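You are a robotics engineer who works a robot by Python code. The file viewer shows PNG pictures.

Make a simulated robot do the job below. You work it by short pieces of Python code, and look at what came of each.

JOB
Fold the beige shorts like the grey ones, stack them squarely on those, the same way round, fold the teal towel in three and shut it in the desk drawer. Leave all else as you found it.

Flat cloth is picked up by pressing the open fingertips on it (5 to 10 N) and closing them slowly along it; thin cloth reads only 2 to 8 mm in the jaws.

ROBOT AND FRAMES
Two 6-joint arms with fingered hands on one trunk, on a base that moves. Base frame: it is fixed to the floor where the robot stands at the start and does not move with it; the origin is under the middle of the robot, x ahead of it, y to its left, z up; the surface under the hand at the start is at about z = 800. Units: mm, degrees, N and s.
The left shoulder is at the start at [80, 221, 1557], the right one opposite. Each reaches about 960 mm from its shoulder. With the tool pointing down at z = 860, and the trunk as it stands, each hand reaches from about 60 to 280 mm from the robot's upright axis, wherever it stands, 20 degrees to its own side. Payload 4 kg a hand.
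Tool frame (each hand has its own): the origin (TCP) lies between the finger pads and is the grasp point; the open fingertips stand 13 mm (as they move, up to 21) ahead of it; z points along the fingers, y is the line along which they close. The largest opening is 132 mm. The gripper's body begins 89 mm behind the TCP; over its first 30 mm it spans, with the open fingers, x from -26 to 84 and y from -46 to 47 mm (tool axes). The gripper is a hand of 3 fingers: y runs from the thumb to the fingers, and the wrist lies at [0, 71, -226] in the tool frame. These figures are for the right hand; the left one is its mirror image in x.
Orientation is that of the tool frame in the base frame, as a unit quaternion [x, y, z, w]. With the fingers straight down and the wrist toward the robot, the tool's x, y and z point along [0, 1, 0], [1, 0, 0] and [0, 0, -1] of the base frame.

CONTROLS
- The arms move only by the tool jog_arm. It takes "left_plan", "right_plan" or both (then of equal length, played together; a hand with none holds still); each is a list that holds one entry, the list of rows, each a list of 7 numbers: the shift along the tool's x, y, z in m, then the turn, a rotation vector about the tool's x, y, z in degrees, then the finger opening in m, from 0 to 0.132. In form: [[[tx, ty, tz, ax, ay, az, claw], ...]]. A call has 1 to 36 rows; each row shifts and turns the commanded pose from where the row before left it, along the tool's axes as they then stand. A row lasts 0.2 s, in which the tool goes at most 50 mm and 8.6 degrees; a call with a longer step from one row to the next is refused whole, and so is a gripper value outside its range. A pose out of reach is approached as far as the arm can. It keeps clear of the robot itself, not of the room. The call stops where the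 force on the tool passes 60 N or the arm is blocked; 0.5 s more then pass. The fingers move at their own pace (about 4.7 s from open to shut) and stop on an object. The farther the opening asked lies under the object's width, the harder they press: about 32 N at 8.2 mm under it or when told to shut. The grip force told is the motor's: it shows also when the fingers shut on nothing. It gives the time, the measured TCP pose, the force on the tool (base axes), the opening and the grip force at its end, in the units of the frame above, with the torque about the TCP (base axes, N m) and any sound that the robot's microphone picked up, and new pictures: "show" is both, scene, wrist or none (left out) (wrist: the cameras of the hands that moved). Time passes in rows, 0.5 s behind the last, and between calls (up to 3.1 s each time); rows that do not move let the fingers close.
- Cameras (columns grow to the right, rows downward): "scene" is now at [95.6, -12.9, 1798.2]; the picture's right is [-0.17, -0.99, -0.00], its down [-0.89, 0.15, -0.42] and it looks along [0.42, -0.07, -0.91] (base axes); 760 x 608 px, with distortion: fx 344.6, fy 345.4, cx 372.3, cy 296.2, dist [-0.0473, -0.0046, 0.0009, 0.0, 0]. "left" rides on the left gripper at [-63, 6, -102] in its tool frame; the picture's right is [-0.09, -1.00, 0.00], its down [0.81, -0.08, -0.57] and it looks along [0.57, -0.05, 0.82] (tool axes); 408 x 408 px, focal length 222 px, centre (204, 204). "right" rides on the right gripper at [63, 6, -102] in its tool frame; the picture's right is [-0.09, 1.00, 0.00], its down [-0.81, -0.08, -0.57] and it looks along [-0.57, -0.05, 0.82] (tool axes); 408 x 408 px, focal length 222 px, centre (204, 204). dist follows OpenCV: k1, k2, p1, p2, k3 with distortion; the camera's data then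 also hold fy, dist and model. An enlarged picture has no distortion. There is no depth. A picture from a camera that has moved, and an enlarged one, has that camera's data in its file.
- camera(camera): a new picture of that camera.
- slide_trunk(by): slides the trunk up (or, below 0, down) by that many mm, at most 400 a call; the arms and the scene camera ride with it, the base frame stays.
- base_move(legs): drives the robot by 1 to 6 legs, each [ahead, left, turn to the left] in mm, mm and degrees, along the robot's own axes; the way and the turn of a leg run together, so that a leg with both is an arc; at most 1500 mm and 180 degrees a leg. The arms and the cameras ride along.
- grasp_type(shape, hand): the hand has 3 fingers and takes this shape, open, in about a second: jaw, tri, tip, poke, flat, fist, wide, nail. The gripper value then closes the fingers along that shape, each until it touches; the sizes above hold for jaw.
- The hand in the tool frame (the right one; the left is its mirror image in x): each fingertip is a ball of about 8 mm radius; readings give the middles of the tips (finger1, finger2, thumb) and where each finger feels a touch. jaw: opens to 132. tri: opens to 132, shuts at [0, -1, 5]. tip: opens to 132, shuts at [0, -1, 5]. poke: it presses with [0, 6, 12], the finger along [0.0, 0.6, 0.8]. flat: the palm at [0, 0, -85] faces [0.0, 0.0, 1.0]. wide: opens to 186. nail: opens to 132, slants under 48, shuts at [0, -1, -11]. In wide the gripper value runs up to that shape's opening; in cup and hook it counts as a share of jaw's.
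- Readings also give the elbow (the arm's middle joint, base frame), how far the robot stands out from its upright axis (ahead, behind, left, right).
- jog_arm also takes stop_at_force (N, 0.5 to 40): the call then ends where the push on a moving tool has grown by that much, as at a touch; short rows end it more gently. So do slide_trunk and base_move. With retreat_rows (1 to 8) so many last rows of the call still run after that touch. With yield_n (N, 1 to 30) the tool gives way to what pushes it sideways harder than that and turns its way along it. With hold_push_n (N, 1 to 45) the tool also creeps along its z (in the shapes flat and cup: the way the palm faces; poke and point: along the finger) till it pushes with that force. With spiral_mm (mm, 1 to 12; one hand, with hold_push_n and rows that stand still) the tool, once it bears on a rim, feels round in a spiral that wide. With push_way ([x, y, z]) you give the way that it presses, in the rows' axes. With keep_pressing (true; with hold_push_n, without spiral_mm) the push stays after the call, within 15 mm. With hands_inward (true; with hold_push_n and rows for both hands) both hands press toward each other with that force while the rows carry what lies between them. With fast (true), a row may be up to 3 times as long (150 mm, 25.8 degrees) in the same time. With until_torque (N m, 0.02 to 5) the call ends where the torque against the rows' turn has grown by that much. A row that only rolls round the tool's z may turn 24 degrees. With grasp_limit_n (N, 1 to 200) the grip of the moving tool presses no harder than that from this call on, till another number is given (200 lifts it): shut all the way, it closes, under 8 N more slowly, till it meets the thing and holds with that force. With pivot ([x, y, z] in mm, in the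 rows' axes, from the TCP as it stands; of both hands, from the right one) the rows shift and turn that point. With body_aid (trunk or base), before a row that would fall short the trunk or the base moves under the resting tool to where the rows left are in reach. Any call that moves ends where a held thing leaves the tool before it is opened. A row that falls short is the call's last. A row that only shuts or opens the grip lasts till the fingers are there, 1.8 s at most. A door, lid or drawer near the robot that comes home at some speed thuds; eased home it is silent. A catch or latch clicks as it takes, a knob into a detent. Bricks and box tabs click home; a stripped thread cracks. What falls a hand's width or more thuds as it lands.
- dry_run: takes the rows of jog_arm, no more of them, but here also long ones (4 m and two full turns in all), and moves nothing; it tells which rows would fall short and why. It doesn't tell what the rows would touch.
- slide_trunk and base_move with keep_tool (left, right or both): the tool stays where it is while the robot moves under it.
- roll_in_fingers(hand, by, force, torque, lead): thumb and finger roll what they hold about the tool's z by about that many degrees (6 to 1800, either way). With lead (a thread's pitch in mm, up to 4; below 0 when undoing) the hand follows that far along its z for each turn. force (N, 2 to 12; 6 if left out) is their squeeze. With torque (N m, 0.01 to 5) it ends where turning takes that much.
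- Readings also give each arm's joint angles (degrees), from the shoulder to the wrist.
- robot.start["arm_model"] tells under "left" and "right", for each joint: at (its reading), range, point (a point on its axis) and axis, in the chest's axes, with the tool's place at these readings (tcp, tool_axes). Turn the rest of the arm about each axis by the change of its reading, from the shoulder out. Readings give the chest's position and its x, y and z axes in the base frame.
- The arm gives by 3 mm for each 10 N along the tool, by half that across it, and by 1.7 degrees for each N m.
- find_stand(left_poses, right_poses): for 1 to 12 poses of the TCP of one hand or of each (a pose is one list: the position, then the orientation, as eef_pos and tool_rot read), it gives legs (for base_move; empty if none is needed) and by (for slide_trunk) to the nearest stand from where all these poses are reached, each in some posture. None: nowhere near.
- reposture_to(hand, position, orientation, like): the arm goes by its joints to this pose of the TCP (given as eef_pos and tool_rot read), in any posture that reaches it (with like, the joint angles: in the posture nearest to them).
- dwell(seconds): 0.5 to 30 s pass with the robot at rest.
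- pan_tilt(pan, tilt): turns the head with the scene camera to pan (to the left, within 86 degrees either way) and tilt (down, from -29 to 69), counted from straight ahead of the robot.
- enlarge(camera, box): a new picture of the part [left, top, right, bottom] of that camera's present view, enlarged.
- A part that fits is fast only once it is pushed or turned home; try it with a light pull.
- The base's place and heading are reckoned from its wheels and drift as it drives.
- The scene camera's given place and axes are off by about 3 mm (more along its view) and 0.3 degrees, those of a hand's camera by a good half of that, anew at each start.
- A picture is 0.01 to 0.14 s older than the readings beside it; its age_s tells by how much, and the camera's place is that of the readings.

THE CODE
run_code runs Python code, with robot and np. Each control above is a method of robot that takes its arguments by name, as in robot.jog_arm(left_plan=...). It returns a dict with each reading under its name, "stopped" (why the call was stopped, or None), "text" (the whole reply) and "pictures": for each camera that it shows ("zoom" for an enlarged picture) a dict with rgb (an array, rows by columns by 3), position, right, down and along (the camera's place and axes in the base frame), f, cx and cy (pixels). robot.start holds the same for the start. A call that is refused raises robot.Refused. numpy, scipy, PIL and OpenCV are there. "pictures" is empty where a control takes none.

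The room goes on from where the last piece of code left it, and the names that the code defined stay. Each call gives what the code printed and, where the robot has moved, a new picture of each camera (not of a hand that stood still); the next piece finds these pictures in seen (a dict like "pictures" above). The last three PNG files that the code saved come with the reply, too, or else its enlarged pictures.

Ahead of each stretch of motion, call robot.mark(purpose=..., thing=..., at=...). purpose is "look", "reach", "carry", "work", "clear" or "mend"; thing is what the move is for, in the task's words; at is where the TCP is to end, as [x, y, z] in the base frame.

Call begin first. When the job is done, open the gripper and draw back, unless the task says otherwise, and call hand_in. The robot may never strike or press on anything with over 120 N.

Request:
begin()

```text
The code runs in /workdir/runs/start0.
time_s: 0.0
left_eef_pos: [539.1, -79.7, 979.7]
left_tool_rot: [0.707, 0.707, 0.0, 0.0]
left_force: [0.0, 0.0, 0.0]
left_torque: [0.0, 0.0, 0.0]
left_width: 131.8
left_grip_force: 0.1
left_shape: jaw
left_fingertips: [[-12.6, 72.9, 5.0], [11.8, 73.7, 5.0], [-0.6, -74.6, 4.0]]
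left_joint angles: [-29.6, 40.6, 0.0, 40.6, 20.6, -115.6, 32.8]
left_elbow: [316.9, 86.0, 1297.0]
right_eef_pos: [476.5, -485.6, 917.9]
right_tool_rot: [0.707, 0.707, 0.001, -0.001]
right_force: [0.0, 0.0, 0.0]
right_torque: [0.0, 0.0, 0.0]
right_width: 131.8
right_grip_force: 0.0
right_shape: jaw
right_fingertips: [[11.7, 73.8, 5.5], [-12.2, 74.1, 4.7], [0.5, -74.5, 3.8]]
right_joint angles: [29.6, 26.7, 0.0, 53.9, -20.4, -115.2, -32.6]
right_elbow: [256.0, -321.0, 1239.0]
trunk travel left (down, up): [-810.0, 30.0]
robot x, y, heading: [-0.2, 1.2, -0.0]
stands out: [680.0, 290.0, 320.0, 540.0]
chest position: [4.7, -2.4, 1557.0]
chest axes: [[1.0, 0.0, -0.003], [0.0, 1.0, 0.0015], [0.003, -0.0015, 1.0]]
head pan, tilt: [-9.6, 64.7]
at 0 s; pictures: scene, right, left
```

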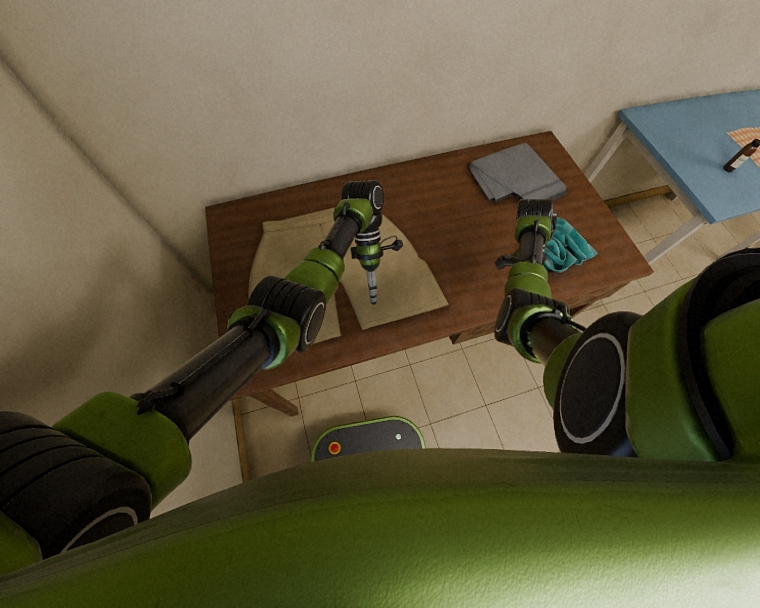

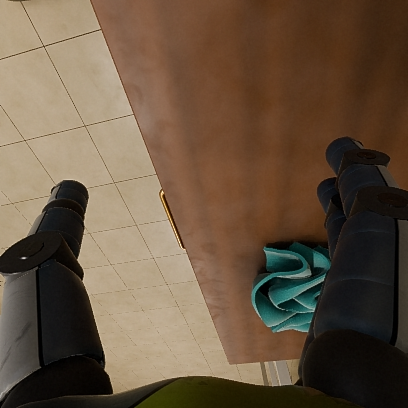

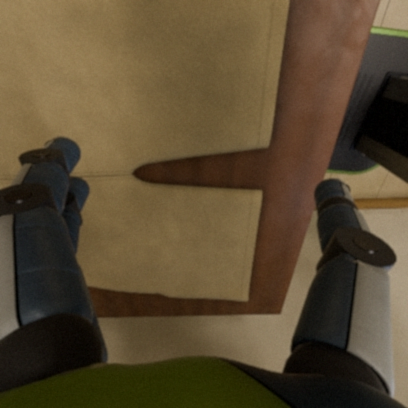

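```python
import pprint
s=robot.start
print(s.keys())
pprint.pprint(s['arm_model'])
for k,p in s['pictures'].items():
    print(k,{a:(b if a!='rgb' else b.shape) for a,b in p.items()})
z1=robot.enlarge(camera='scene',box=[440,120,620,300])
z2=robot.enlarge(camera='scene',box=[220,170,470,380])
z3=robot.enlarge(camera='scene',box=[430,180,680,380])
print(z1['text'])
```

```text
dict_keys(['stopped', 'text', 'time_s', 'left_eef_pos', 'left_tool_rot', 'left_force', 'left_torque', 'left_width', 'left_grip_force', 'left_shape', 'left_fingertips', 'left_joint angles', 'left_elbow', 'right_eef_pos', 'right_tool_rot', 'right_force', 'right_torque', 'right_width', 'right_grip_force', 'right_shape', 'right_fingertips', 'right_joint angles', 'right_elbow', 'trunk travel left (down, up)', 'robot x, y, heading', 'stands out', 'chest position', 'chest axes', 'head pan, tilt', 'pictures', 'arm_model'])
{'left': {'at': [-29.57, 40.59, 0.0, 40.64, 20.64, -115.62, 32.77],
          'axis': [[-0.003, 0.0015, 1.0],
                   [-0.4935, -0.8697, -0.0002],
                   [0.0, 0.0, 0.0],
                   [-0.4935, -0.8697, -0.0002],
                   [-0.86, 0.488, 0.1492],
                   [-0.4161, -0.8399, 0.3484],
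                   [0.6381, 0.0032, 0.7699]],
          'point': [[75.0, 223.4, 103.6],
                    [75.3, 223.2, 0.0],
                    [139.3, 187.0, -85.2],
                    [313.4, 88.2, -259.1],
                    [402.6, 37.6, -313.0],
                    [602.6, -75.9, -347.7],
                    [557.9, -76.1, -401.6]],
          'range': [[-107.0, 107.0],
                    [-66.0, 124.0],
                    [0.0, 0.0],
                    [2.0, 147.0],
                    [-164.0, 164.0],
                    [-115.0, 115.0],
                    [-172.0, 172.0]],
          'slides': [False, False, False, False, False, False, False],
          'tcp': [533.3, -76.8, -573.7],
          'tool_axes': [[-0.0007, 1.0, -0.0035],
                        [1.0, 0.0007, 0.0061],
                        [0.0061, -0.0035, -1.0]]},
 'right': {'at': [29.61, 26.71, 0.0, 53.89, -20.42, -115.17, -32.56],
           'axis': [[0.003, -0.0015, -1.0],
                    [-0.494, -0.8694, -0.0002],
                    [0.0, 0.0, 0.0],
                    [-0.494, -0.8694, -0.0002],
                    [0.8583, -0.4876, -0.1599],
                    [-0.4145, -0.8424, 0.3443],
                    [-0.6389, -0.0001, -0.7693]],
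           'point': [[75.0, -218.3, 104.3],
                     [75.3, -218.5, 0.7],
                     [119.6, -243.6, -99.6],
                     [252.3, -319.0, -316.5],
                     [341.0, -369.3, -371.5],
                     [540.6, -482.7, -408.7],
                     [495.9, -482.7, -462.5]],
           'range': [[-107.0, 107.0],
                     [-66.0, 124.0],
                     [0.0, 0.0],
                     [2.0, 147.0],
                     [-164.0, 164.0],
                     [-115.0, 115.0],
                     [-172.0, 172.0]],
           'slides': [False, False, False, False, False, False, False],
           'tcp': [471.0, -482.8, -634.7],
           'tool_axes': [[0.0005, 1.0, -0.0005],
                         [1.0, -0.0005, 0.0051],
                         [0.0051, -0.0005, -1.0]]}}
scene {'position': array([  95.6,  -12.9, 1798.2]), 'right': array([-0.1671, -0.9859, -0.001 ]), 'down': array([-0.8926,  0.1517, -0.4245]), 'along': array([ 0.4187, -0.07  , -0.9054]), 'f': 344.6, 'cx': 372.3, 'cy': 296.2, 'fy': 345.4, 'dist': array([-0.0473, -0.0046,  0.0009,  0.    ,  0.    ]), 'model': 'radial', 'age_s': 0.02, 'rgb': (608, 760, 3)}
right {'position': array([ 482.7, -423.4, 1020. ]), 'right': array([ 0.9956, -0.093 , -0.0019]), 'down': array([-0.0752, -0.8159,  0.5732]), 'along': array([-0.0549, -0.5707, -0.8194]), 'f': 221.7, 'cx': 204.0, 'cy': 204.0, 'age_s': 0.038, 'rgb': (408, 408, 3)}
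left {'position': array([ 543.8, -142.9, 1081.7]), 'right': array([-9.956e-01, -9.360e-02,  6.000e-04]), 'down': array([-0.0763,  0.8149,  0.5746]), 'along': array([-0.0543,  0.572 , -0.8185]), 'f': 221.7, 'cx': 204.0, 'cy': 204.0, 'age_s': 0.038, 'rgb': (408, 408, 3)}
3.23 times; it has an f, cx and cy of its own
at 0 s; pictures: 002_zoom.png, 003_zoom.png, 004_zoom.png
```

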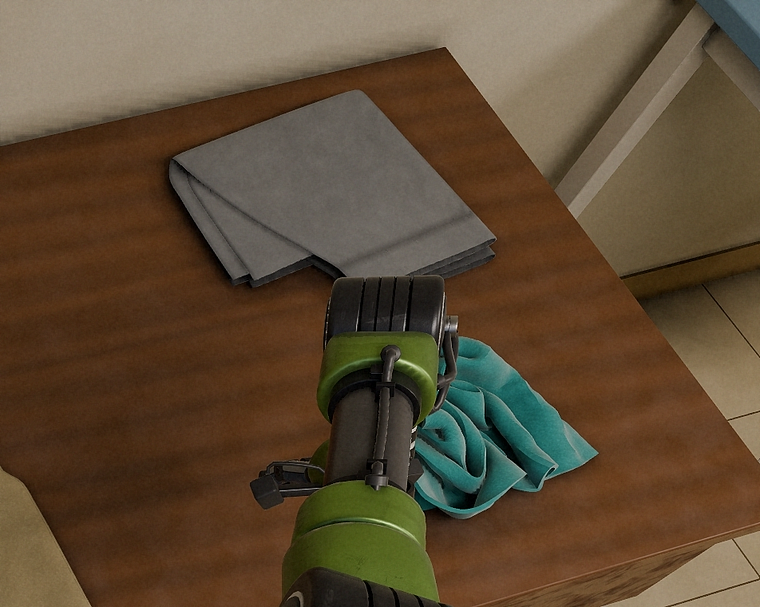

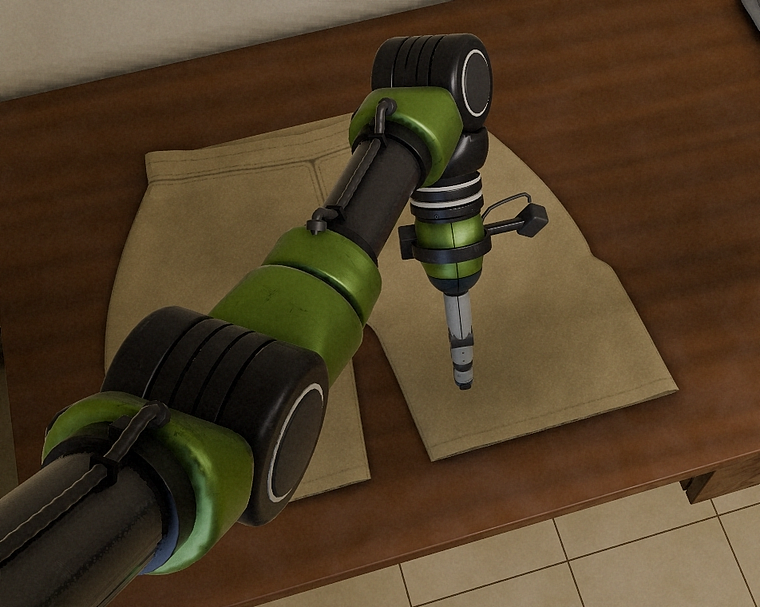

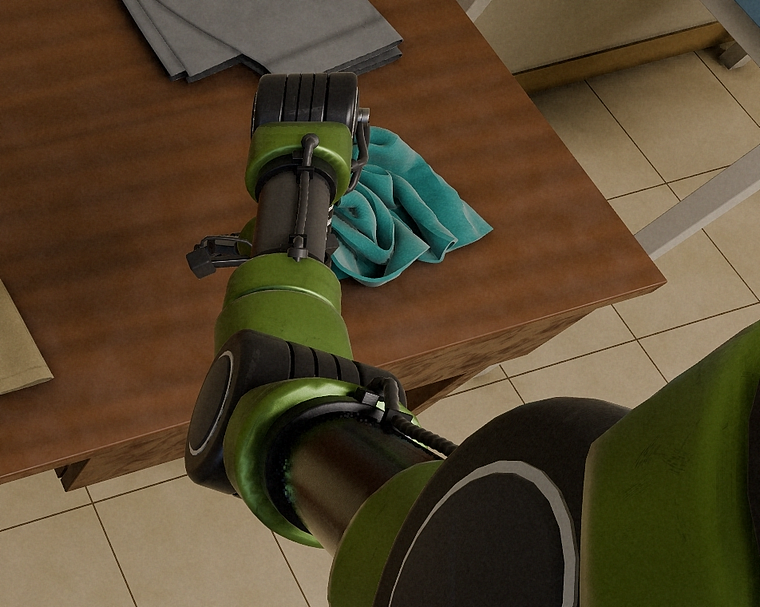

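```python
import cv2
from PIL import Image
from scipy.spatial.transform import Rotation as Rot
def proj(p,P):
    P=np.asarray(P,float); d=P-np.asarray(p['position'])
    x=d@np.asarray(p['right']); y=d@np.asarray(p['down']); z=d@np.asarray(p['along'])
    x=x/z;y=y/z
    if 'dist' in p and p['dist'] is not None:
        k1,k2,p1,p2,k3=p['dist']; r2=x*x+y*y
        f=1+k1*r2+k2*r2*r2+k3*r2**3
        x,y=x*f+2*p1*x*y+p2*(r2+2*x*x), y*f+p1*(r2+2*y*y)+2*p2*x*y
    u=p['f']*x+p['cx']; v=p.get('fy',p['f'])*y+p['cy']
    return np.stack([np.where(z>0,u,-1e4),np.where(z>0,v,-1e4)],-1)
def ray(p,u,v):
    x=(u-p['cx'])/p['f']; y=(v-p['cy'])/p.get('fy',p['f'])
    if 'dist' in p and p['dist'] is not None:
        x,y=cv2.undistortPoints(np.array([[[x,y]]],float),np.eye(3),np.array(p['dist'],float)).ravel()
    d=x*np.asarray(p['right'])+y*np.asarray(p['down'])+np.asarray(p['along'])
    return d/np.linalg.norm(d)
def hit(p,u,v,z=800):
    d=ray(p,u,v); o=np.asarray(p['position']); return o+d*(z-o[2])/d[2]
def tri(obs):
    A=np.zeros((3,3));b=np.zeros(3)
    for p,u,v in obs:
        d=ray(p,u,v);M=np.eye(3)-np.outer(d,d);A+=M;b+=M@np.asarray(p['position'])
    X=np.linalg.solve(A,b)
    return X,[np.round(proj(p,X)-[u,v],1) for p,u,v in obs]
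def ortho(p,xr,yr,z=800,s=1.0,grid=50,name=None,gain=1.0):
    xs=np.arange(xr[1],xr[0],-1/s); ys=np.arange(yr[1],yr[0],-1/s)
    Y,X=np.meshgrid(ys,xs); uv=proj(p,np.stack([X,Y,np.full_like(X,z)],-1)).astype(np.float32)
    im=cv2.remap(np.ascontiguousarray(p['rgb']),uv[...,0],uv[...,1],cv2.INTER_CUBIC)
    im=np.clip(im*gain,0,255).astype(np.uint8)
    if grid:
        ov=im.copy()
        for x in range(int(np.ceil(xr[0]/grid))*grid,int(xr[1]),grid):
            r=int(round((xr[1]-x)*s)); cv2.line(ov,(0,r),(im.shape[1],r),(255,255,255),1)
        for y in range(int(np.ceil(yr[0]/grid))*grid,int(yr[1]),grid):
            c=int(round((yr[1]-y)*s)); cv2.line(ov,(c,0),(c,im.shape[0]),(255,255,255),1)
        im=cv2.addWeighted(im,0.8,ov,0.2,0)
        for x in range(int(np.ceil(xr[0]/grid))*grid,int(xr[1]),grid):
            r=int(round((xr[1]-x)*s)); cv2.putText(im,str(x),(2,r-2),0,0.4,(255,255,0),1)
        for y in range(int(np.ceil(yr[0]/grid))*grid,int(yr[1]),grid):
            c=int(round((yr[1]-y)*s)); cv2.putText(im,str(y),(c-12,12),0,0.35,(0,255,255),1)
    if name: Image.fromarray(im).save(name)
    return im
P0=s['pictures']
ortho(P0['scene'],(300,1100),(-1150,550),s=0.8,grid=100,name='o1.png',gain=1.4)
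zg=robot.enlarge(camera='scene',box=[455,130,581,230])['pictures']['zoom']
Image.fromarray(np.clip(zg['rgb']*1.6,0,255).astype(np.uint8)).save('g.png')
ortho(zg,(600,1000),(-850,-400),z=810,s=2,name='o2.png',gain=1.6)
for uv in [(206,207),(551,131),(653,272)]: print(hit(P0['scene'],*uv))
print(tri([(P0['scene'],653,272),(P0['right'],229,364)]))
```

```text
[1020.31375315  456.93844299  800.        ]
[1196.63385928 -972.53756027  800.        ]
[  486.7762822  -1056.30095931   800.        ]
(array([  485.12631744, -1053.76329968,   801.81323442]), [array([-0. ,  0.3]), array([0.3, 0.2])])
at 0 s; pictures: o1.png, g.png, o2.png
```

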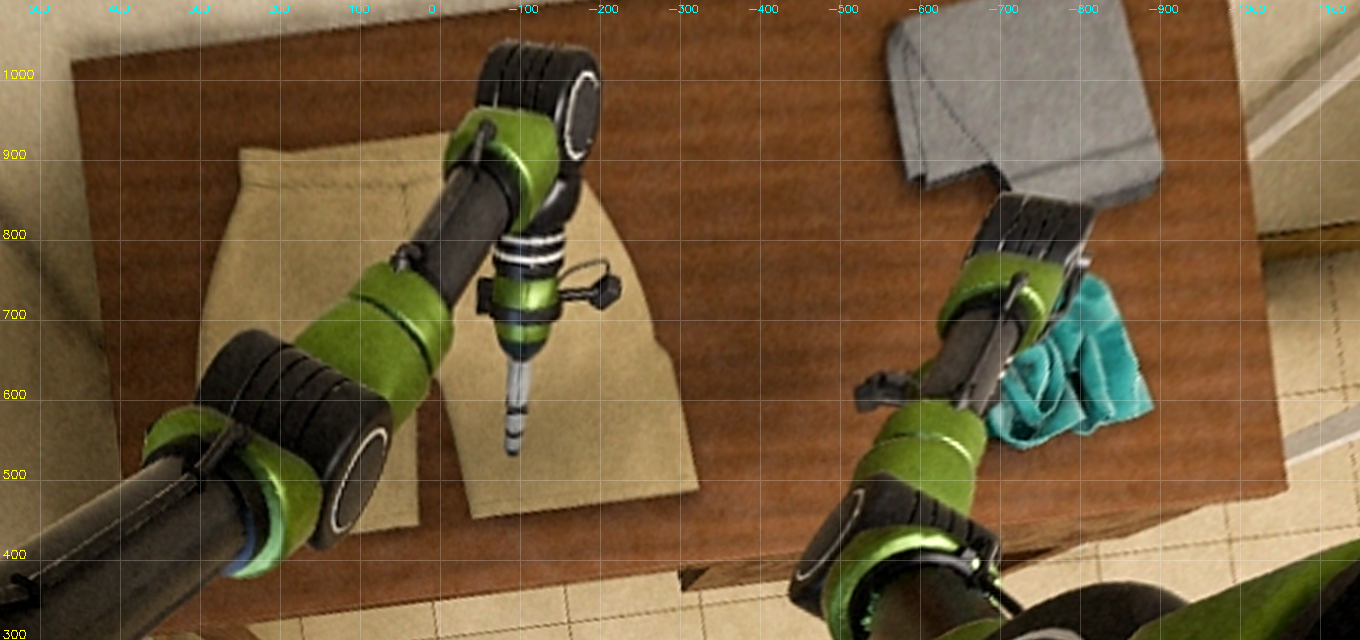

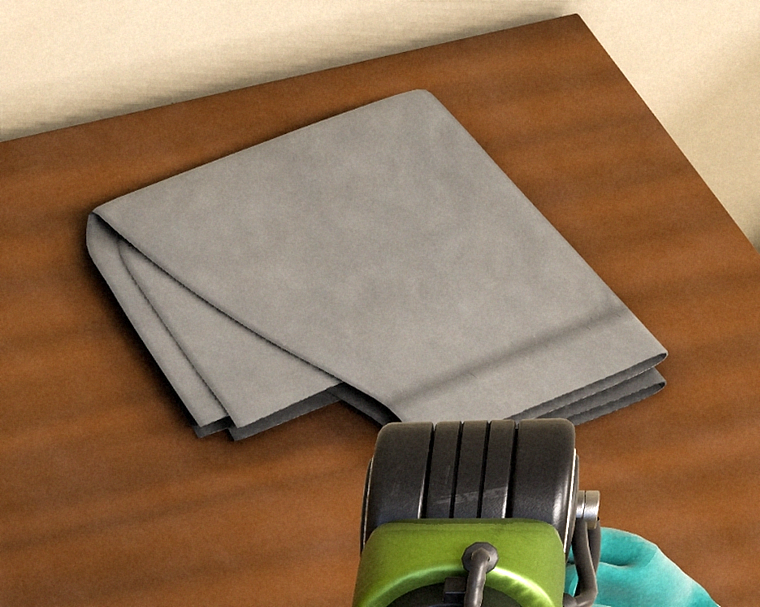

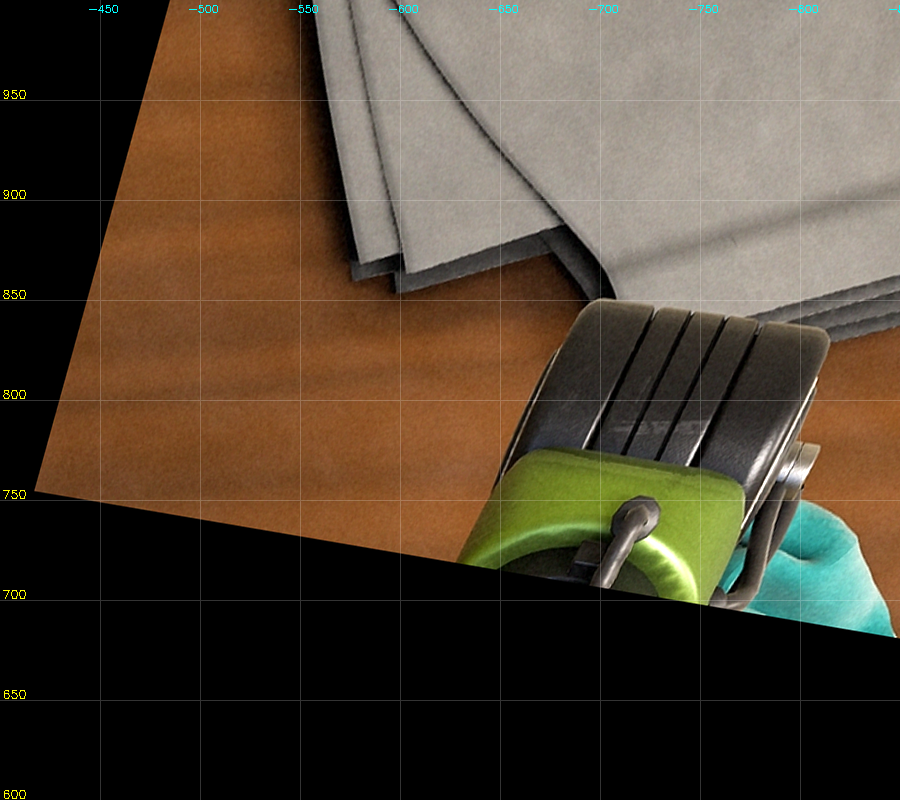

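```python
import time
def zoom(box,cam='scene',name=None,gain=1.5):
    p=robot.enlarge(camera=cam,box=box)['pictures']['zoom']
    if name: Image.fromarray(np.clip(p['rgb']*gain,0,255).astype(np.uint8)).save(name)
    return p
a=zoom([462,150,532,206],name='a.png',gain=1.8)
b=zoom([510,155,580,211],name='b.png',gain=1.8)
c=zoom([225,225,365,365],cam='right',name='c.png',gain=1.3)
AM=s['arm_model']
def fk_c(h,q,full=False):
    m=AM[h]; R=np.eye(3); t=np.zeros(3); pts=[]
    for i in range(7):
        ax=np.array(m['axis'][i]); p=np.array(m['point'][i])
        pts.append(R@p+t)
        if not ax.any(): continue
        Ri=Rot.from_rotvec(ax/np.linalg.norm(ax)*np.radians(q[i]-m['at'][i])).as_matrix()
        t=R@(p-Ri@p)+t; R=R@Ri
    P=R@np.array(m['tcp'])+t; T=R@np.array(m['tool_axes']).T
    return (P,T,np.array(pts)) if full else (P,T)
for h in ('left','right'):
    print(np.round(fk_c(h,[0]*7,True)[2],1), np.round(fk_c(h,[0]*7)[0],1), np.round(fk_c(h,[0]*7)[1],2))
for z in (150,200,250,300): print(z,hit(P0['scene'],368,417,z),hit(P0['scene'],312,455,z),hit(P0['scene'],425,447,z))
```

```text
[[  75.   223.4  103.6]
 [  75.3  223.2    0. ]
 [  75.7  223.1 -112.5]
 [ 114.5  222.7 -374.9]
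 [  76.8  222.5 -484.4]
 [  77.5  222.2 -717. ]
 [  77.7  222.1 -787. ]] [ 169.   221.8 -934.9] [[-0.    0.76  0.65]
 [ 1.    0.   -0.  ]
 [-0.    0.65 -0.76]]
[[ 7.500e+01 -2.183e+02  1.043e+02]
 [ 7.530e+01 -2.185e+02  7.000e-01]
 [ 7.570e+01 -2.186e+02 -1.118e+02]
 [ 1.144e+02 -2.191e+02 -3.742e+02]
 [ 7.680e+01 -2.191e+02 -4.837e+02]
 [ 7.750e+01 -2.195e+02 -7.163e+02]
 [ 7.770e+01 -2.196e+02 -7.862e+02]] [ 169.  -219.8 -934.3] [[-0.    0.76  0.65]
 [ 1.    0.   -0.  ]
 [-0.    0.65 -0.76]]
150 [262.91983532 -19.63868049 150.        ] [145.63391575 248.65872035 150.        ] [  94.89546029 -247.32384133  150.        ]
200 [257.84400001 -19.43425504 200.        ] [144.11608067 240.72404251 200.        ] [  94.9168333  -240.21233055  200.        ]
250 [252.76816469 -19.2298296  250.        ] [142.59824558 232.78936467 250.        ] [  94.9382063  -233.10081977  250.        ]
300 [247.69232938 -19.02540415 300.        ] [141.0804105  224.85468682 300.        ] [  94.95957931 -225.98930899  300.        ]
at 0 s; pictures: a.png, b.png, c.png
```

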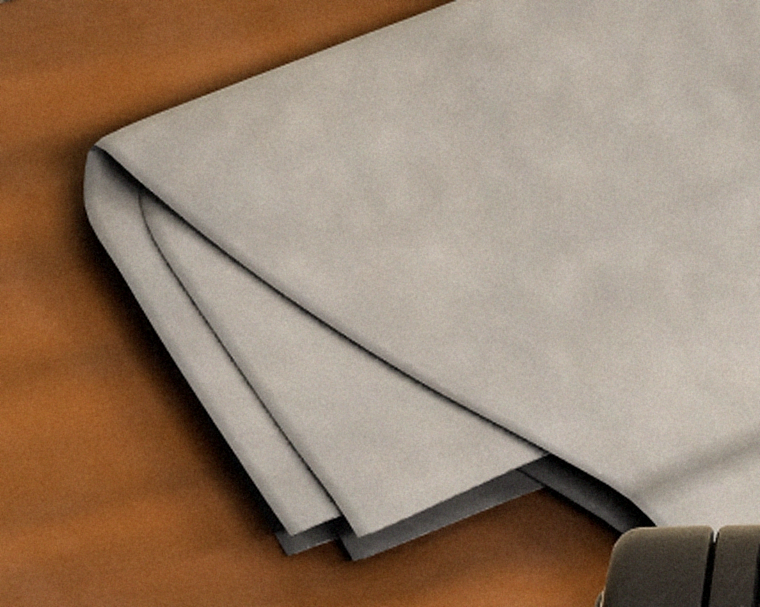

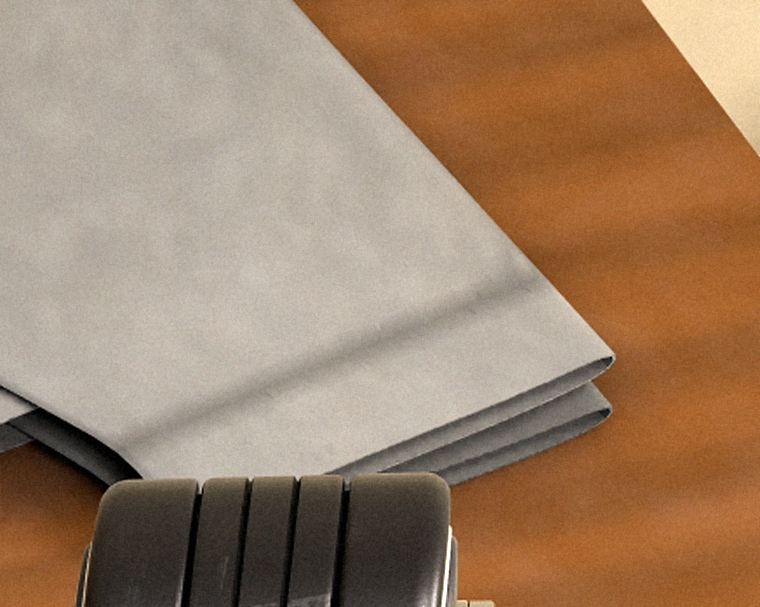

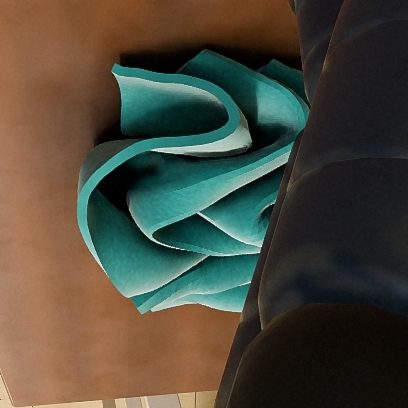

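```python
a=zoom([200,130,300,230],cam='left',name='a.png',gain=1.4)
b=zoom([180,240,280,340],cam='left',name='b.png',gain=1.4)
c=zoom([240,195,366,295],name='c.png',gain=1.8)
```

```text
at 0 s; pictures: a.png, b.png, c.png
```

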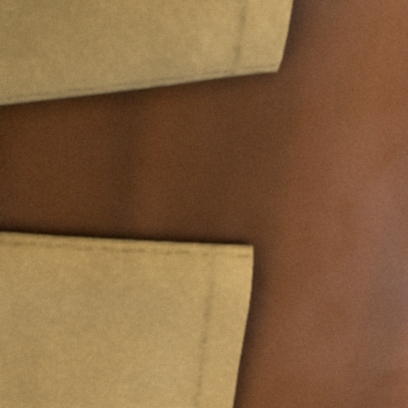

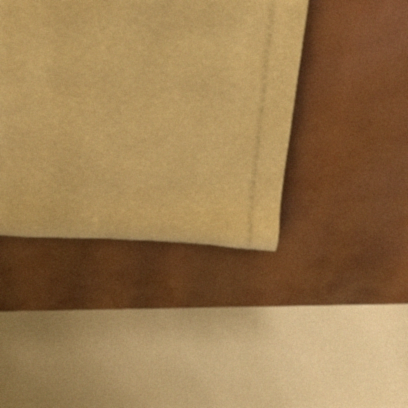

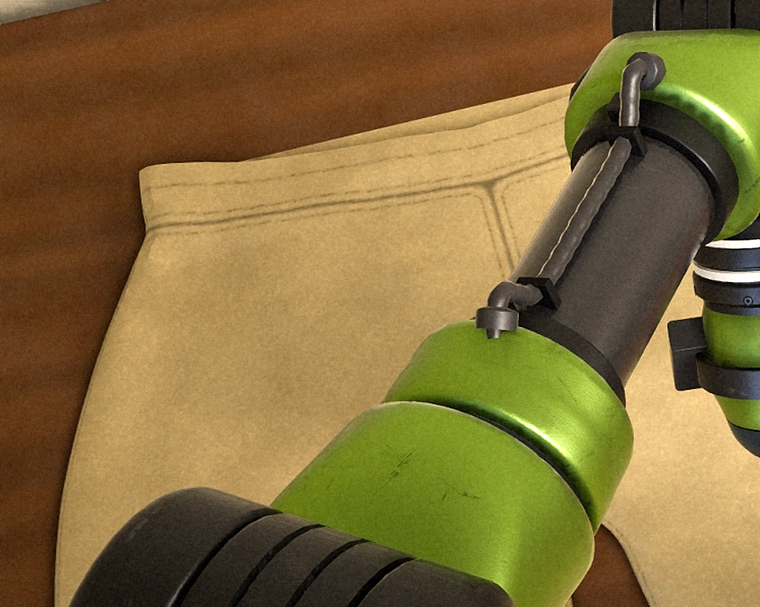

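```python
def zavg(box,cam='scene',n=4,name=None,gamma=0.6):
    ps=[robot.enlarge(camera=cam,box=box)['pictures']['zoom'] for i in range(n)]
    p=dict(ps[0]); im=np.mean([q['rgb'].astype(float) for q in ps],0); p['rgb']=im.astype(np.uint8)
    if name: Image.fromarray(np.clip(255*(im/np.percentile(im,99.5))**gamma,0,255).astype(np.uint8)).save(name)
    return p
a=zavg([538,178,573,206],name='a.png')
b=zavg([483,184,523,212],name='b.png')
c=zavg([464,155,499,183],name='c.png')
```

```text
at 0 s; pictures: a.png, b.png, c.png
```

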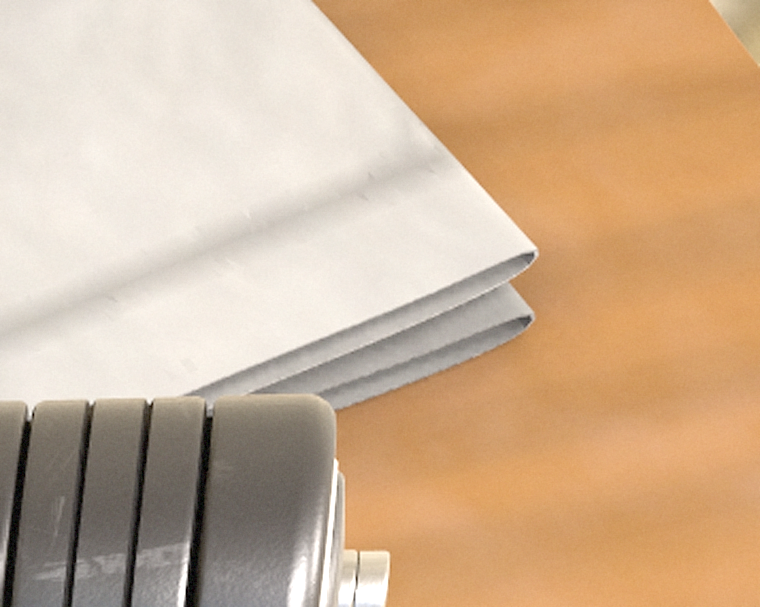

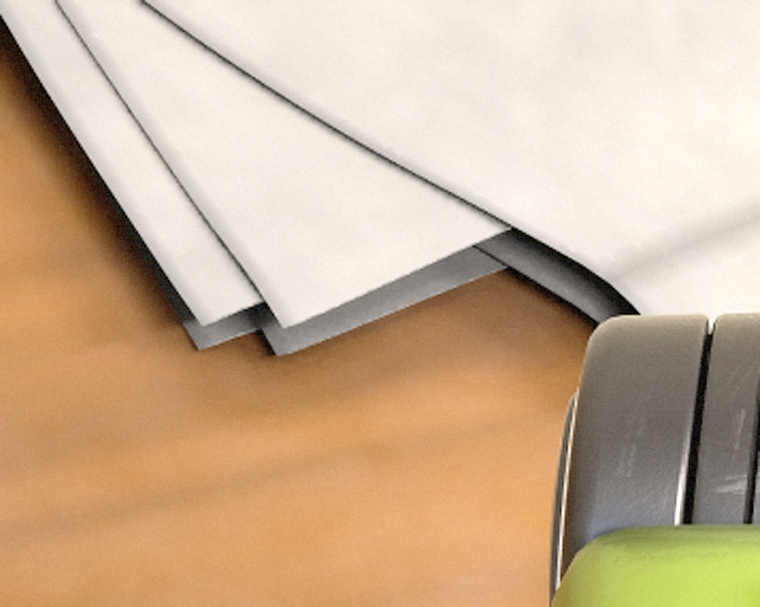

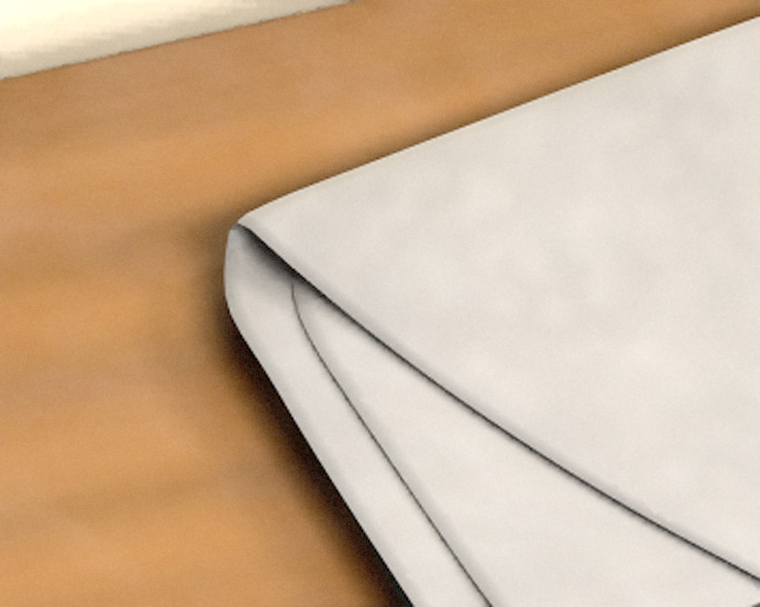

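```python
from scipy.optimize import least_squares
TH=np.radians(7.06); U=np.array([np.cos(TH),np.sin(TH),0]); V=np.array([-np.sin(TH),np.cos(TH),0]); Z=np.array([0,0,1.])
RD=np.stack([U,V,Z],1)
def D(u,v,z): return RD@np.array([u,v,z],float)
def toD(P): return np.asarray(P,float)@RD
def orthoD(p,ur,vr,z=802,s=1.0,grid=50,name=None,gain=1.4):
    q=dict(p)
    for k in ('position','right','down','along'): q[k]=toD(p[k])
    return ortho(q,ur,vr,z,s,grid,name,gain)
zb=zoom([225,180,465,372])
orthoD(zb,(330,1080),(-480,380),z=804,s=1.2,name='a.png',gain=1.6)
orthoD(zg,(700,1100),(-1120,-620),z=820,s=2,name='b.png',gain=1.6)
for z in (803,812): print('hem',z,toD(hit(b,200,325,z)),toD(hit(b,198,349,z)),toD(hit(b,285,328,z)),toD(hit(b,278,355,z)),toD(hit(b,510,230,z)))
for z in (805,815,825): print('waistR',z,toD(hit(a,537,255,z)),toD(hit(a,533,320,z)))
for z in (805,820,835): print('farL',z,toD(hit(c,240,220,z)),toD(hit(c,228,305,z)), 'farR',toD(hit(zg,425,91,z)))
# column
for z in (300,500,700): print(hit(P0['left'],357,130,z),hit(P0['left'],385,75,z))
# wall foot on the left, floor
print('wall',toD(hit(P0['scene'],236,405,0)),toD(hit(P0['scene'],243,478,0)),toD(hit(P0['left'],380,208,0)))
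```

```text
hem 803 [ 795.34495699 -686.30258065  803.        ] [ 787.27743544 -681.90903681  803.        ] [ 787.09955227 -709.82047785  803.        ] [ 778.46025109 -703.46548442  803.        ] [ 801.80684953 -790.30129272  803.        ]
hem 812 [ 788.99598405 -680.31810228  812.        ] [ 781.00142039 -675.96429104  812.        ] [ 780.82514589 -703.62331753  812.        ] [ 772.26397344 -697.3257949   812.        ] [ 795.39943905 -783.37631153  812.        ]
waistR 805 [  760.96330707 -1003.11755948   805.        ] [ 738.99398653 -988.84261484  805.        ]
waistR 815 [ 754.24085772 -993.26490846  815.        ] [ 732.49273453 -979.13369062  815.        ]
waistR 825 [ 747.51840837 -983.41225745  825.        ] [ 725.99148253 -969.42476639  825.        ]
farL 805 [ 986.40374906 -695.89501673  805.        ] [ 954.61704805 -677.94445374  805.        ] farR [1024.12643231 -965.84743605  805.        ]
farL 820 [ 972.91531605 -685.7559296   820.        ] [ 941.60867999 -668.07646855  820.        ] farR [1010.06828499 -951.63133896  820.        ]
farL 835 [ 959.42688303 -675.61684247  835.        ] [ 928.60031193 -658.20848335  835.        ] farR [ 996.01013767 -937.41524187  835.        ]
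[-10.35848961  39.31507075 300.        ] [ -14.30065498 -128.37004354  300.        ]
[131.42441678  -7.30513413 500.        ] [ 128.49086478 -132.0875711   500.        ]
[273.20732316 -53.925339   700.        ] [ 271.28238454 -135.80509865  700.        ]
wall [517.71331983 572.71541842   0.        ] [174.59439777 587.69706218   0.        ] [-518.06811318  611.66952988    0.        ]
at 0 s; pictures: a.png, b.png
```

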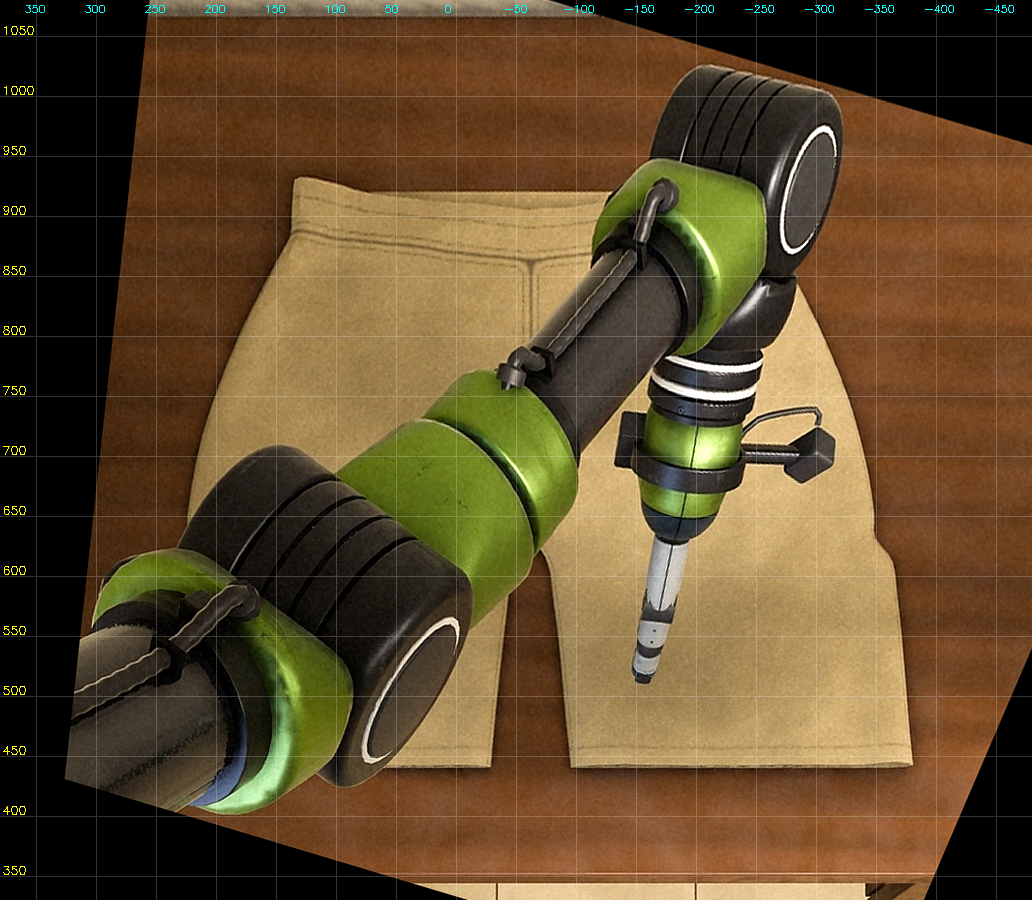

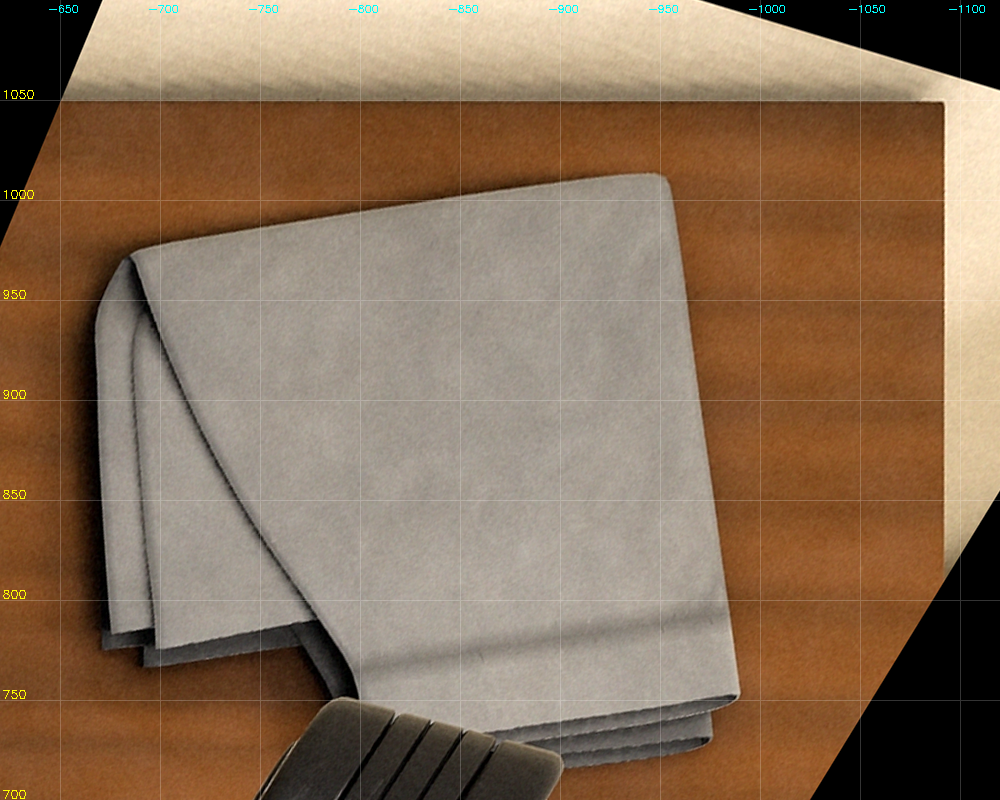

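```python
from numpy.linalg import norm
def rmat(ax,a):
    x,y,z=ax;c=np.cos(a);s_=np.sin(a);C=1-c
    return np.array([[c+x*x*C,x*y*C-z*s_,x*z*C+y*s_],[y*x*C+z*s_,c+y*y*C,y*z*C-x*s_],[z*x*C-y*s_,z*y*C+x*s_,c+z*z*C]])
JI=[0,1,3,4,5,6]
KM={h:dict(ax=[np.array(AM[h]['axis'][i])/norm(AM[h]['axis'][i]) for i in JI],pt=[np.array(AM[h]['point'][i]) for i in JI],at=np.array(AM[h]['at'])[JI],rg=np.array(AM[h]['range'])[JI],tcp=np.array(AM[h]['tcp']),T=np.array(AM[h]['tool_axes']).T) for h in AM}
def fk6(h,q):
    m=KM[h];R=np.eye(3);t=np.zeros(3);ps=[];axs=[]
    for i in range(6):
        ps.append(R@m['pt'][i]+t);axs.append(R@m['ax'][i])
        Ri=rmat(m['ax'][i],np.radians(q[i]-m['at'][i]));t=R@(m['pt'][i]-Ri@m['pt'][i])+t;R=R@Ri
    return R@m['tcp']+t,R@m['T'],np.array(ps),np.array(axs)
def ik6(h,P,T,q0,it=60):
    q=np.array(q0,float);rg=KM[h]['rg']
    for k in range(it):
        p,R,ps,axs=fk6(h,q)
        E=T@R.T; w=Rot.from_matrix(E).as_rotvec()
        e=np.r_[P-p,w*250]
        if norm(e)<0.3:break
        J=np.vstack([np.cross(axs,p-ps).T,axs.T*250])
        dq=np.degrees(np.linalg.solve(J.T@J+100*np.eye(6),J.T@e)); dq*=min(1,25/max(1e-9,abs(dq).max()))
        q=np.clip(q+dq,rg[:,0],rg[:,1])
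    return q,norm(e)
def chest(st): # st = u,v,heading(rel. desk),zc ; everything in desk frame
    R=rmat(Z,np.radians(st[2])); return np.array([st[0],st[1],st[3]])+R@np.array([4.7,-2.4,0]),R
def solve(h,st,P,T,q0):
    c,R=chest(st); q,e=ik6(h,R.T@(np.asarray(P,float)-c),R.T@T,q0)
    p,Tt,ps,_=fk6(h,q); sx=1 if h=='right' else -1
    pts=np.array([ps[1],ps[2],ps[4],ps[5],p+Tt@[0,0,-100],p,p+Tt@[sx*75,6,-112]])@R.T+c
    return q,e,pts
def segd(a,b,c,d):
    A=a+np.linspace(0,1,12)[:,None]*(b-a);B=c+np.linspace(0,1,12)[:,None]*(d-c)
    return np.sqrt(((A[:,None]-B[None])**2).sum(-1)).min()
CAP=[(0,1,62),(1,2,55),(2,3,55),(3,4,45),(4,5,35),(4,6,25)]
def clear(pa,pb): return min(segd(pa[i],pa[j],pb[k],pb[l])-r1-r2 for i,j,r1 in CAP for k,l,r2 in CAP)
def margin(h,q): rg=KM[h]['rg']; return np.minimum(q-rg[:,0],rg[:,1]-q).min()
def ori(yaw,tilt=0,tdir=0):
    # desk frame; yaw: direction of tool y (thumb->fingers), 0=+u, 90=+v; tilt: fingers point toward direction tdir by tilt deg
    y=np.array([np.cos(np.radians(yaw)),np.sin(np.radians(yaw)),0]); z=-Z; T=np.stack([np.cross(y,z),y,z],1)
    d=np.array([np.cos(np.radians(tdir)),np.sin(np.radians(tdir)),0])
    return rmat(np.cross(d,Z),np.radians(tilt))@T
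def seeds(h):
    sg=1 if h=='left' else -1
    return [[0,20,70,sg*a,-60,sg*b] for a in (-40,40) for b in (-120,0,120)]
def pathcheck(h,st,poses,q0=None):
    best=None
    for q in ([q0] if q0 is not None else seeds(h)):
        out=[];ok=True
        for P,T in poses:
            q,e,pts=solve(h,st,P,T,q); out.append((q,e,pts))
            if e>3: ok=False;break
        sc=min(margin(h,o[0]) for o in out) if ok else -e
        if best is None or sc>best[0]: best=(sc,out)
    return best
def arc(u,a,n=7): return [np.array([u,-62-a*np.cos(t),815+0.85*a*np.sin(t)]) for t in np.linspace(0,np.pi,n)]
t0=time.time();res=[]
for st in [(u,v,hd,zc) for u in (130,) for v,hd in ((-60,0),(-150,15),(-230,30),(-150,30),(0,-15),(60,-30),(-60,-15),(-60,15)) for zc in (1250,1350)]:
    for far in ('left','right'):
        near='right' if far=='left' else 'left'
        for yf in (90,-90):
            A=pathcheck(far,st,[(p,ori(yf)) for p in arc(870,195)])
            if A[0]<0: continue
            for yn in (90,-90):
                B=pathcheck(near,st,[(p,ori(yn)) for p in arc(480,300)])
                if B[0]<0: continue
                cl=min(clear(x[2],y[2]) for x,y in zip(A[1],B[1]))
                res.append((st,far,yf,yn,round(A[0]),round(B[0]),round(cl)))
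for r in sorted(res,key=lambda r:-r[-1]): print(r)
print(time.time()-t0)
```

```text
4.433173656463623
at 0 s; pictures: none, as the robot has not moved
```

```python
print(ori(0),ori(90,20,0))
for zc in (1050,1150,1250,1350):
  st=(130,-60,0,zc)
  for h in ('left','right'):
    for yf in (90,-90,180,135,-135):
        o=[]
        for p in arc(870,195,3)+arc(480,300,3):
            sc,out=pathcheck(h,st,[(p,ori(yf))]); o.append(round(sc))
        print(zc,h,yf,o)
```

```text
[[ 0.  1.  0.]
 [ 1.  0.  0.]
 [ 0.  0. -1.]] [[-9.39692621e-01  5.75395780e-17  3.42020143e-01]
 [ 6.12323400e-17  1.00000000e+00  0.00000000e+00]
 [-3.42020143e-01  2.09426937e-17 -9.39692621e-01]]
1050 left 90 [-26, 6, 0, 11, -177, -180]
1050 left -90 [-75, -18, -11, -266, -153, -146]
1050 left 180 [10, 6, -28, 1, -201, -104]
1050 left 135 [7, 12, 17, 5, -312, -136]
1050 left -135 [-48, 8, 15, -110, -138, -108]
1050 right 90 [-11, -18, -73, -146, -152, -269]
1050 right -90 [0, 6, -25, -181, -174, 10]
1050 right 180 [-29, 6, 17, -102, -203, 1]
1050 right 135 [15, 8, -46, -107, -138, -112]
1050 right -135 [17, 12, 7, -135, -308, 5]
1150 left 90 [-31, 9, 8, 16, -173, -188]
1150 left -90 [-92, 3, 6, -210, -177, -90]
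1150 left 180 [-10, 7, -27, 10, -195, -45]
1150 left 135 [10, 14, 26, 7, -314, -52]
1150 left -135 [-53, 11, 25, -67, -149, -36]
1150 right 90 [6, 2, -89, -88, -175, -214]
1150 right -90 [8, 9, -30, -189, -172, 16]
1150 right 180 [-28, 7, -8, -43, -197, 10]
1150 right 135 [25, 11, -51, -35, -149, -69]
1150 right -135 [26, 14, 10, -54, -310, 7]
1250 left 90 [-55, 15, 18, 20, -149, -126]
1250 left -90 [-109, 8, 17, -118, -214, 0]
1250 left 180 [-37, 9, -24, 21, -154, 4]
1250 left 135 [-22, 16, 38, 11, -184, 7]
1250 left -135 [-64, 18, 36, -10, -153, 5]
1250 right 90 [17, 8, -107, 0, -213, -122]
1250 right -90 [18, 15, -53, -128, -149, 20]
1250 right 180 [-26, 9, -35, 4, -156, 21]
1250 right 135 [36, 18, -73, 5, -153, -11]
1250 right -135 [38, 17, -20, 7, -183, 10]
1350 left 90 [-75, 24, -9, 26, -62, -41]
1350 left -90 [-150, -15, -14, 7, -243, 13]
1350 left 180 [-70, 12, -21, 33, -47, 15]
1350 left 135 [-58, 20, 47, 14, -32, 22]
1350 left -135 [-106, 27, 45, 11, -130, 18]
1350 right 90 [-14, -14, -148, 14, -243, 3]
1350 right -90 [-11, 24, -73, -42, -63, 26]
1350 right 180 [-23, 12, -68, 15, -47, 33]
1350 right 135 [45, 27, -103, 19, -130, 11]
1350 right -135 [47, 20, -56, 22, -32, 14]
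at 0 s; pictures: none, as the robot has not moved
```

```python
def iksoft(h,st,P,T,q0,w=(60,60,60),mg=8,it=40,wq=0.0):
    # position hard, orientation soft (weights about tool axes, mm per rad), joints kept mg inside limits
    c,Rc=chest(st); P=Rc.T@(np.asarray(P,float)-c); T=Rc.T@T
    q=np.array(q0,float); lo=KM[h]['rg'][:,0]+mg; hi=KM[h]['rg'][:,1]-mg; lo[2]=max(lo[2],22); q=np.clip(q,lo,hi); W=np.diag(w)@T.T
    for k in range(it):
        p,R,ps,axs=fk6(h,q); wv=Rot.from_matrix(T@R.T).as_rotvec()
        e=np.r_[(P-p)*3,W@wv]; J=np.vstack([3*np.cross(axs,p-ps).T,W@axs.T])
        free=np.ones(6,bool)
        for _ in range(3):
            dq=np.zeros(6); Jf=J[:,free]; dq[free]=np.degrees(np.linalg.solve(Jf.T@Jf+200*np.eye(free.sum()),Jf.T@e))
            bad=free&(((q<=lo+1e-6)&(dq<0))|((q>=hi-1e-6)&(dq>0)))
            if not bad.any():break
            free&=~bad
        dq*=min(1,20/max(1e-9,abs(dq).max())); q=np.clip(q+dq,lo,hi)
        if abs(dq).max()<0.03:break
    p,R,ps,axs=fk6(h,q); sx=1 if h=='right' else -1
    pts=np.array([ps[1],ps[2],ps[4],ps[5],p+R@[0,0,-100],p,p+R@[sx*75,6,-112]])@Rc.T+c
    return q,norm(P-p),np.degrees(T.T@Rot.from_matrix(R@T.T).as_rotvec()),pts,Rc@R
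def softpath(h,st,Ps,yaw):
    best=None
    for q in seeds(h):
        out=[];cost=0
        for i,P in enumerate(Ps):
            w=(200,200,50) if i==0 else (50,50,50)
            o=iksoft(h,st,P,ori(yaw),q,w); 
            if i>0: cost+=max(0,abs(o[0]-q).max()-45)
            q=o[0]; out.append(o)
            cost+=max(0,o[1]-2)*3+(norm(o[2][:2])*4+abs(o[2][2])*0.7 if i==0 else norm(o[2])*(0.7 if i==len(Ps)-1 else 0.15))
            if best is not None and cost>best[0]:break
        if best is None or cost<best[0]: best=(cost,out)
    return best
t0=time.time();res=[]
for st in [(u,v,hd,zc) for u in (140,) for v,hd in ((-60,0),(-150,0),(-150,15),(-60,15),(-230,30),(-130,30),(0,-15),(-100,-15),(60,-30),(-40,-30),(-140,-30)) for zc in (1280,1360)]:
    for far in ('left','right'):
        near='right' if far=='left' else 'left'
        As={y:softpath(far,st,arc(870,195,5),y) for y in (90,-90)}
        if min(a[0] for a in As.values())>120: continue
        Bs={y:softpath(near,st,arc(480,300,5),y) for y in (90,-90)}
        for yf,A in As.items():
            for yn,B in Bs.items():
                cl=min(clear(x[3],y[3]) for x,y in zip(A[1],B[1]))
                res.append((st,far,yf,yn,round(A[0]),round(B[0]),round(cl)))
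for r in sorted(res,key=lambda r:r[4]+r[5]+2*max(0,30-r[6]))[:25]: print(r)
print(time.time()-t0)
```

```text
((140, -140, -30, 1360), 'left', -90, 90, 26, 66, 11)
((140, -150, 15, 1360), 'right', -90, -90, 18, 73, -1)
((140, -140, -30, 1360), 'left', -90, -90, 26, 18, -32)
((140, 60, -30, 1280), 'left', 90, 90, 2, 42, -38)
((140, -230, 30, 1360), 'right', -90, 90, 14, 23, -42)
((140, -230, 30, 1360), 'right', -90, -90, 14, 51, -30)
((140, 60, -30, 1360), 'left', 90, 90, 35, 32, -29)
((140, -150, 15, 1360), 'right', -90, 90, 18, 22, -53)
((140, -40, -30, 1360), 'left', -90, 90, 68, 65, -11)
((140, -60, 0, 1280), 'right', -90, -90, 11, 129, -11)
((140, 0, -15, 1360), 'left', 90, 90, 85, 42, -18)
((140, 0, -15, 1280), 'left', 90, 90, 26, 53, -43)
((140, 60, -30, 1360), 'left', -90, 90, 157, 32, 9)
((140, -40, -30, 1360), 'left', 90, 90, 1, 65, -53)
((140, -40, -30, 1280), 'left', -90, 90, 83, 45, -25)
((140, 60, -30, 1280), 'left', -90, 90, 141, 42, 2)
((140, -140, -30, 1360), 'left', 90, 90, 3, 66, -55)
((140, -150, 15, 1280), 'right', -90, -90, 8, 82, -47)
((140, -230, 30, 1280), 'right', -90, 90, 6, 34, -72)
((140, -140, -30, 1280), 'left', 90, -90, 13, 22, -75)
((140, -130, 30, 1280), 'right', -90, -90, 2, 66, -59)
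((140, 60, -30, 1360), 'left', 90, -90, 35, 32, -60)
((140, 0, -15, 1360), 'left', -90, 90, 186, 42, 19)
((140, -230, 30, 1280), 'right', -90, -90, 6, 61, -62)
((140, -150, 15, 1360), 'right', 90, -90, 79, 73, -20)
10.560056686401367
at 0 s; pictures: none, as the robot has not moved
```

```python
a=zoom([278,0,408,220],cam='left',name='a.png',gain=2.2)
im=np.clip(P0['left']['rgb']*1.6,0,255).astype(np.uint8).copy(); im=cv2.resize(im,None,fx=2,fy=2)
for x in (50,100,150,200,250):
    pts=proj(P0['left'],[[x,0,z] for z in (250,400,600,800)])*2
    for p_ in pts: cv2.circle(im,tuple(int(t) for t in p_),3,(255,x,0),-1)
Image.fromarray(im).save('b.png')
t0=time.time();res=[]
for st in [(u,v,hd,zc) for u in (140,) for v,hd in ((-250,45),(-350,45),(-150,45),(-250,60),(-350,60),(-330,30),(-140,-45),(-40,-45),(60,-45),(-40,-60),(60,-60),(-240,-30),(-240,-45),(-140,-60)) for zc in (1280,1360,1420)]:
    far='left' if st[2]<0 else 'right'
    near='right' if far=='left' else 'left'
    As={y:softpath(far,st,arc(870,195,5),y) for y in (90,-90)}
    if min(a[0] for a in As.values())>120: continue
    Bs={y:softpath(near,st,arc(480,300,5),y) for y in (90,-90)}
    for yf,A in As.items():
        for yn,B in Bs.items():
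            cl=min(clear(x[3],y[3]) for x,y in zip(A[1],B[1]))
            res.append((st,far,yf,yn,round(A[0]),round(B[0]),round(cl)))
for r in sorted(res,key=lambda r:r[4]+r[5]+2*max(0,40-r[6]))[:25]: print(r)
print(time.time()-t0)
```

```text
((140, -350, 45, 1360), 'right', -90, 90, 28, 32, -16)
((140, -350, 60, 1420), 'right', -90, 90, 16, 43, -17)
((140, -250, 45, 1420), 'right', -90, -90, 11, 35, -25)
((140, -330, 30, 1280), 'right', -90, 90, 25, 40, -16)
((140, -40, -45, 1360), 'left', -90, 90, 54, 57, 3)
((140, 60, -45, 1420), 'left', -90, 90, 113, 51, 29)
((140, -350, 45, 1280), 'right', -90, 90, 10, 36, -31)
((140, -250, 45, 1420), 'right', -90, 90, 11, 22, -38)
((140, -250, 45, 1360), 'right', -90, -90, 4, 38, -37)
((140, 60, -60, 1420), 'left', 90, 90, 0, 43, -39)
((140, -350, 60, 1420), 'right', -90, -90, 16, 15, -46)
((140, -350, 60, 1360), 'right', -90, -90, 6, 15, -53)
((140, -40, -45, 1420), 'left', 90, 90, 0, 51, -40)
((140, -250, 60, 1360), 'right', -90, -90, 1, 28, -52)
((140, 60, -45, 1360), 'left', 90, 90, 0, 53, -42)
((140, 60, -45, 1420), 'left', 90, 90, 10, 51, -38)
((140, 60, -45, 1360), 'left', -90, 90, 100, 53, 7)
((140, -350, 45, 1360), 'right', -90, -90, 28, 26, -47)
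((140, -250, 45, 1360), 'right', -90, 90, 4, 21, -62)
((140, -40, -45, 1360), 'left', -90, -90, 54, 16, -40)
((140, -40, -45, 1420), 'left', -90, 90, 39, 51, -30)
((140, -350, 60, 1360), 'right', -90, 90, 6, 49, -49)
((140, -40, -60, 1420), 'left', 90, 90, 2, 51, -51)
((140, -40, -45, 1360), 'left', 90, 90, 3, 57, -50)
((140, -250, 45, 1280), 'right', -90, -90, 1, 49, -56)
10.089618921279907
at 0 s; pictures: a.png, b.png
```

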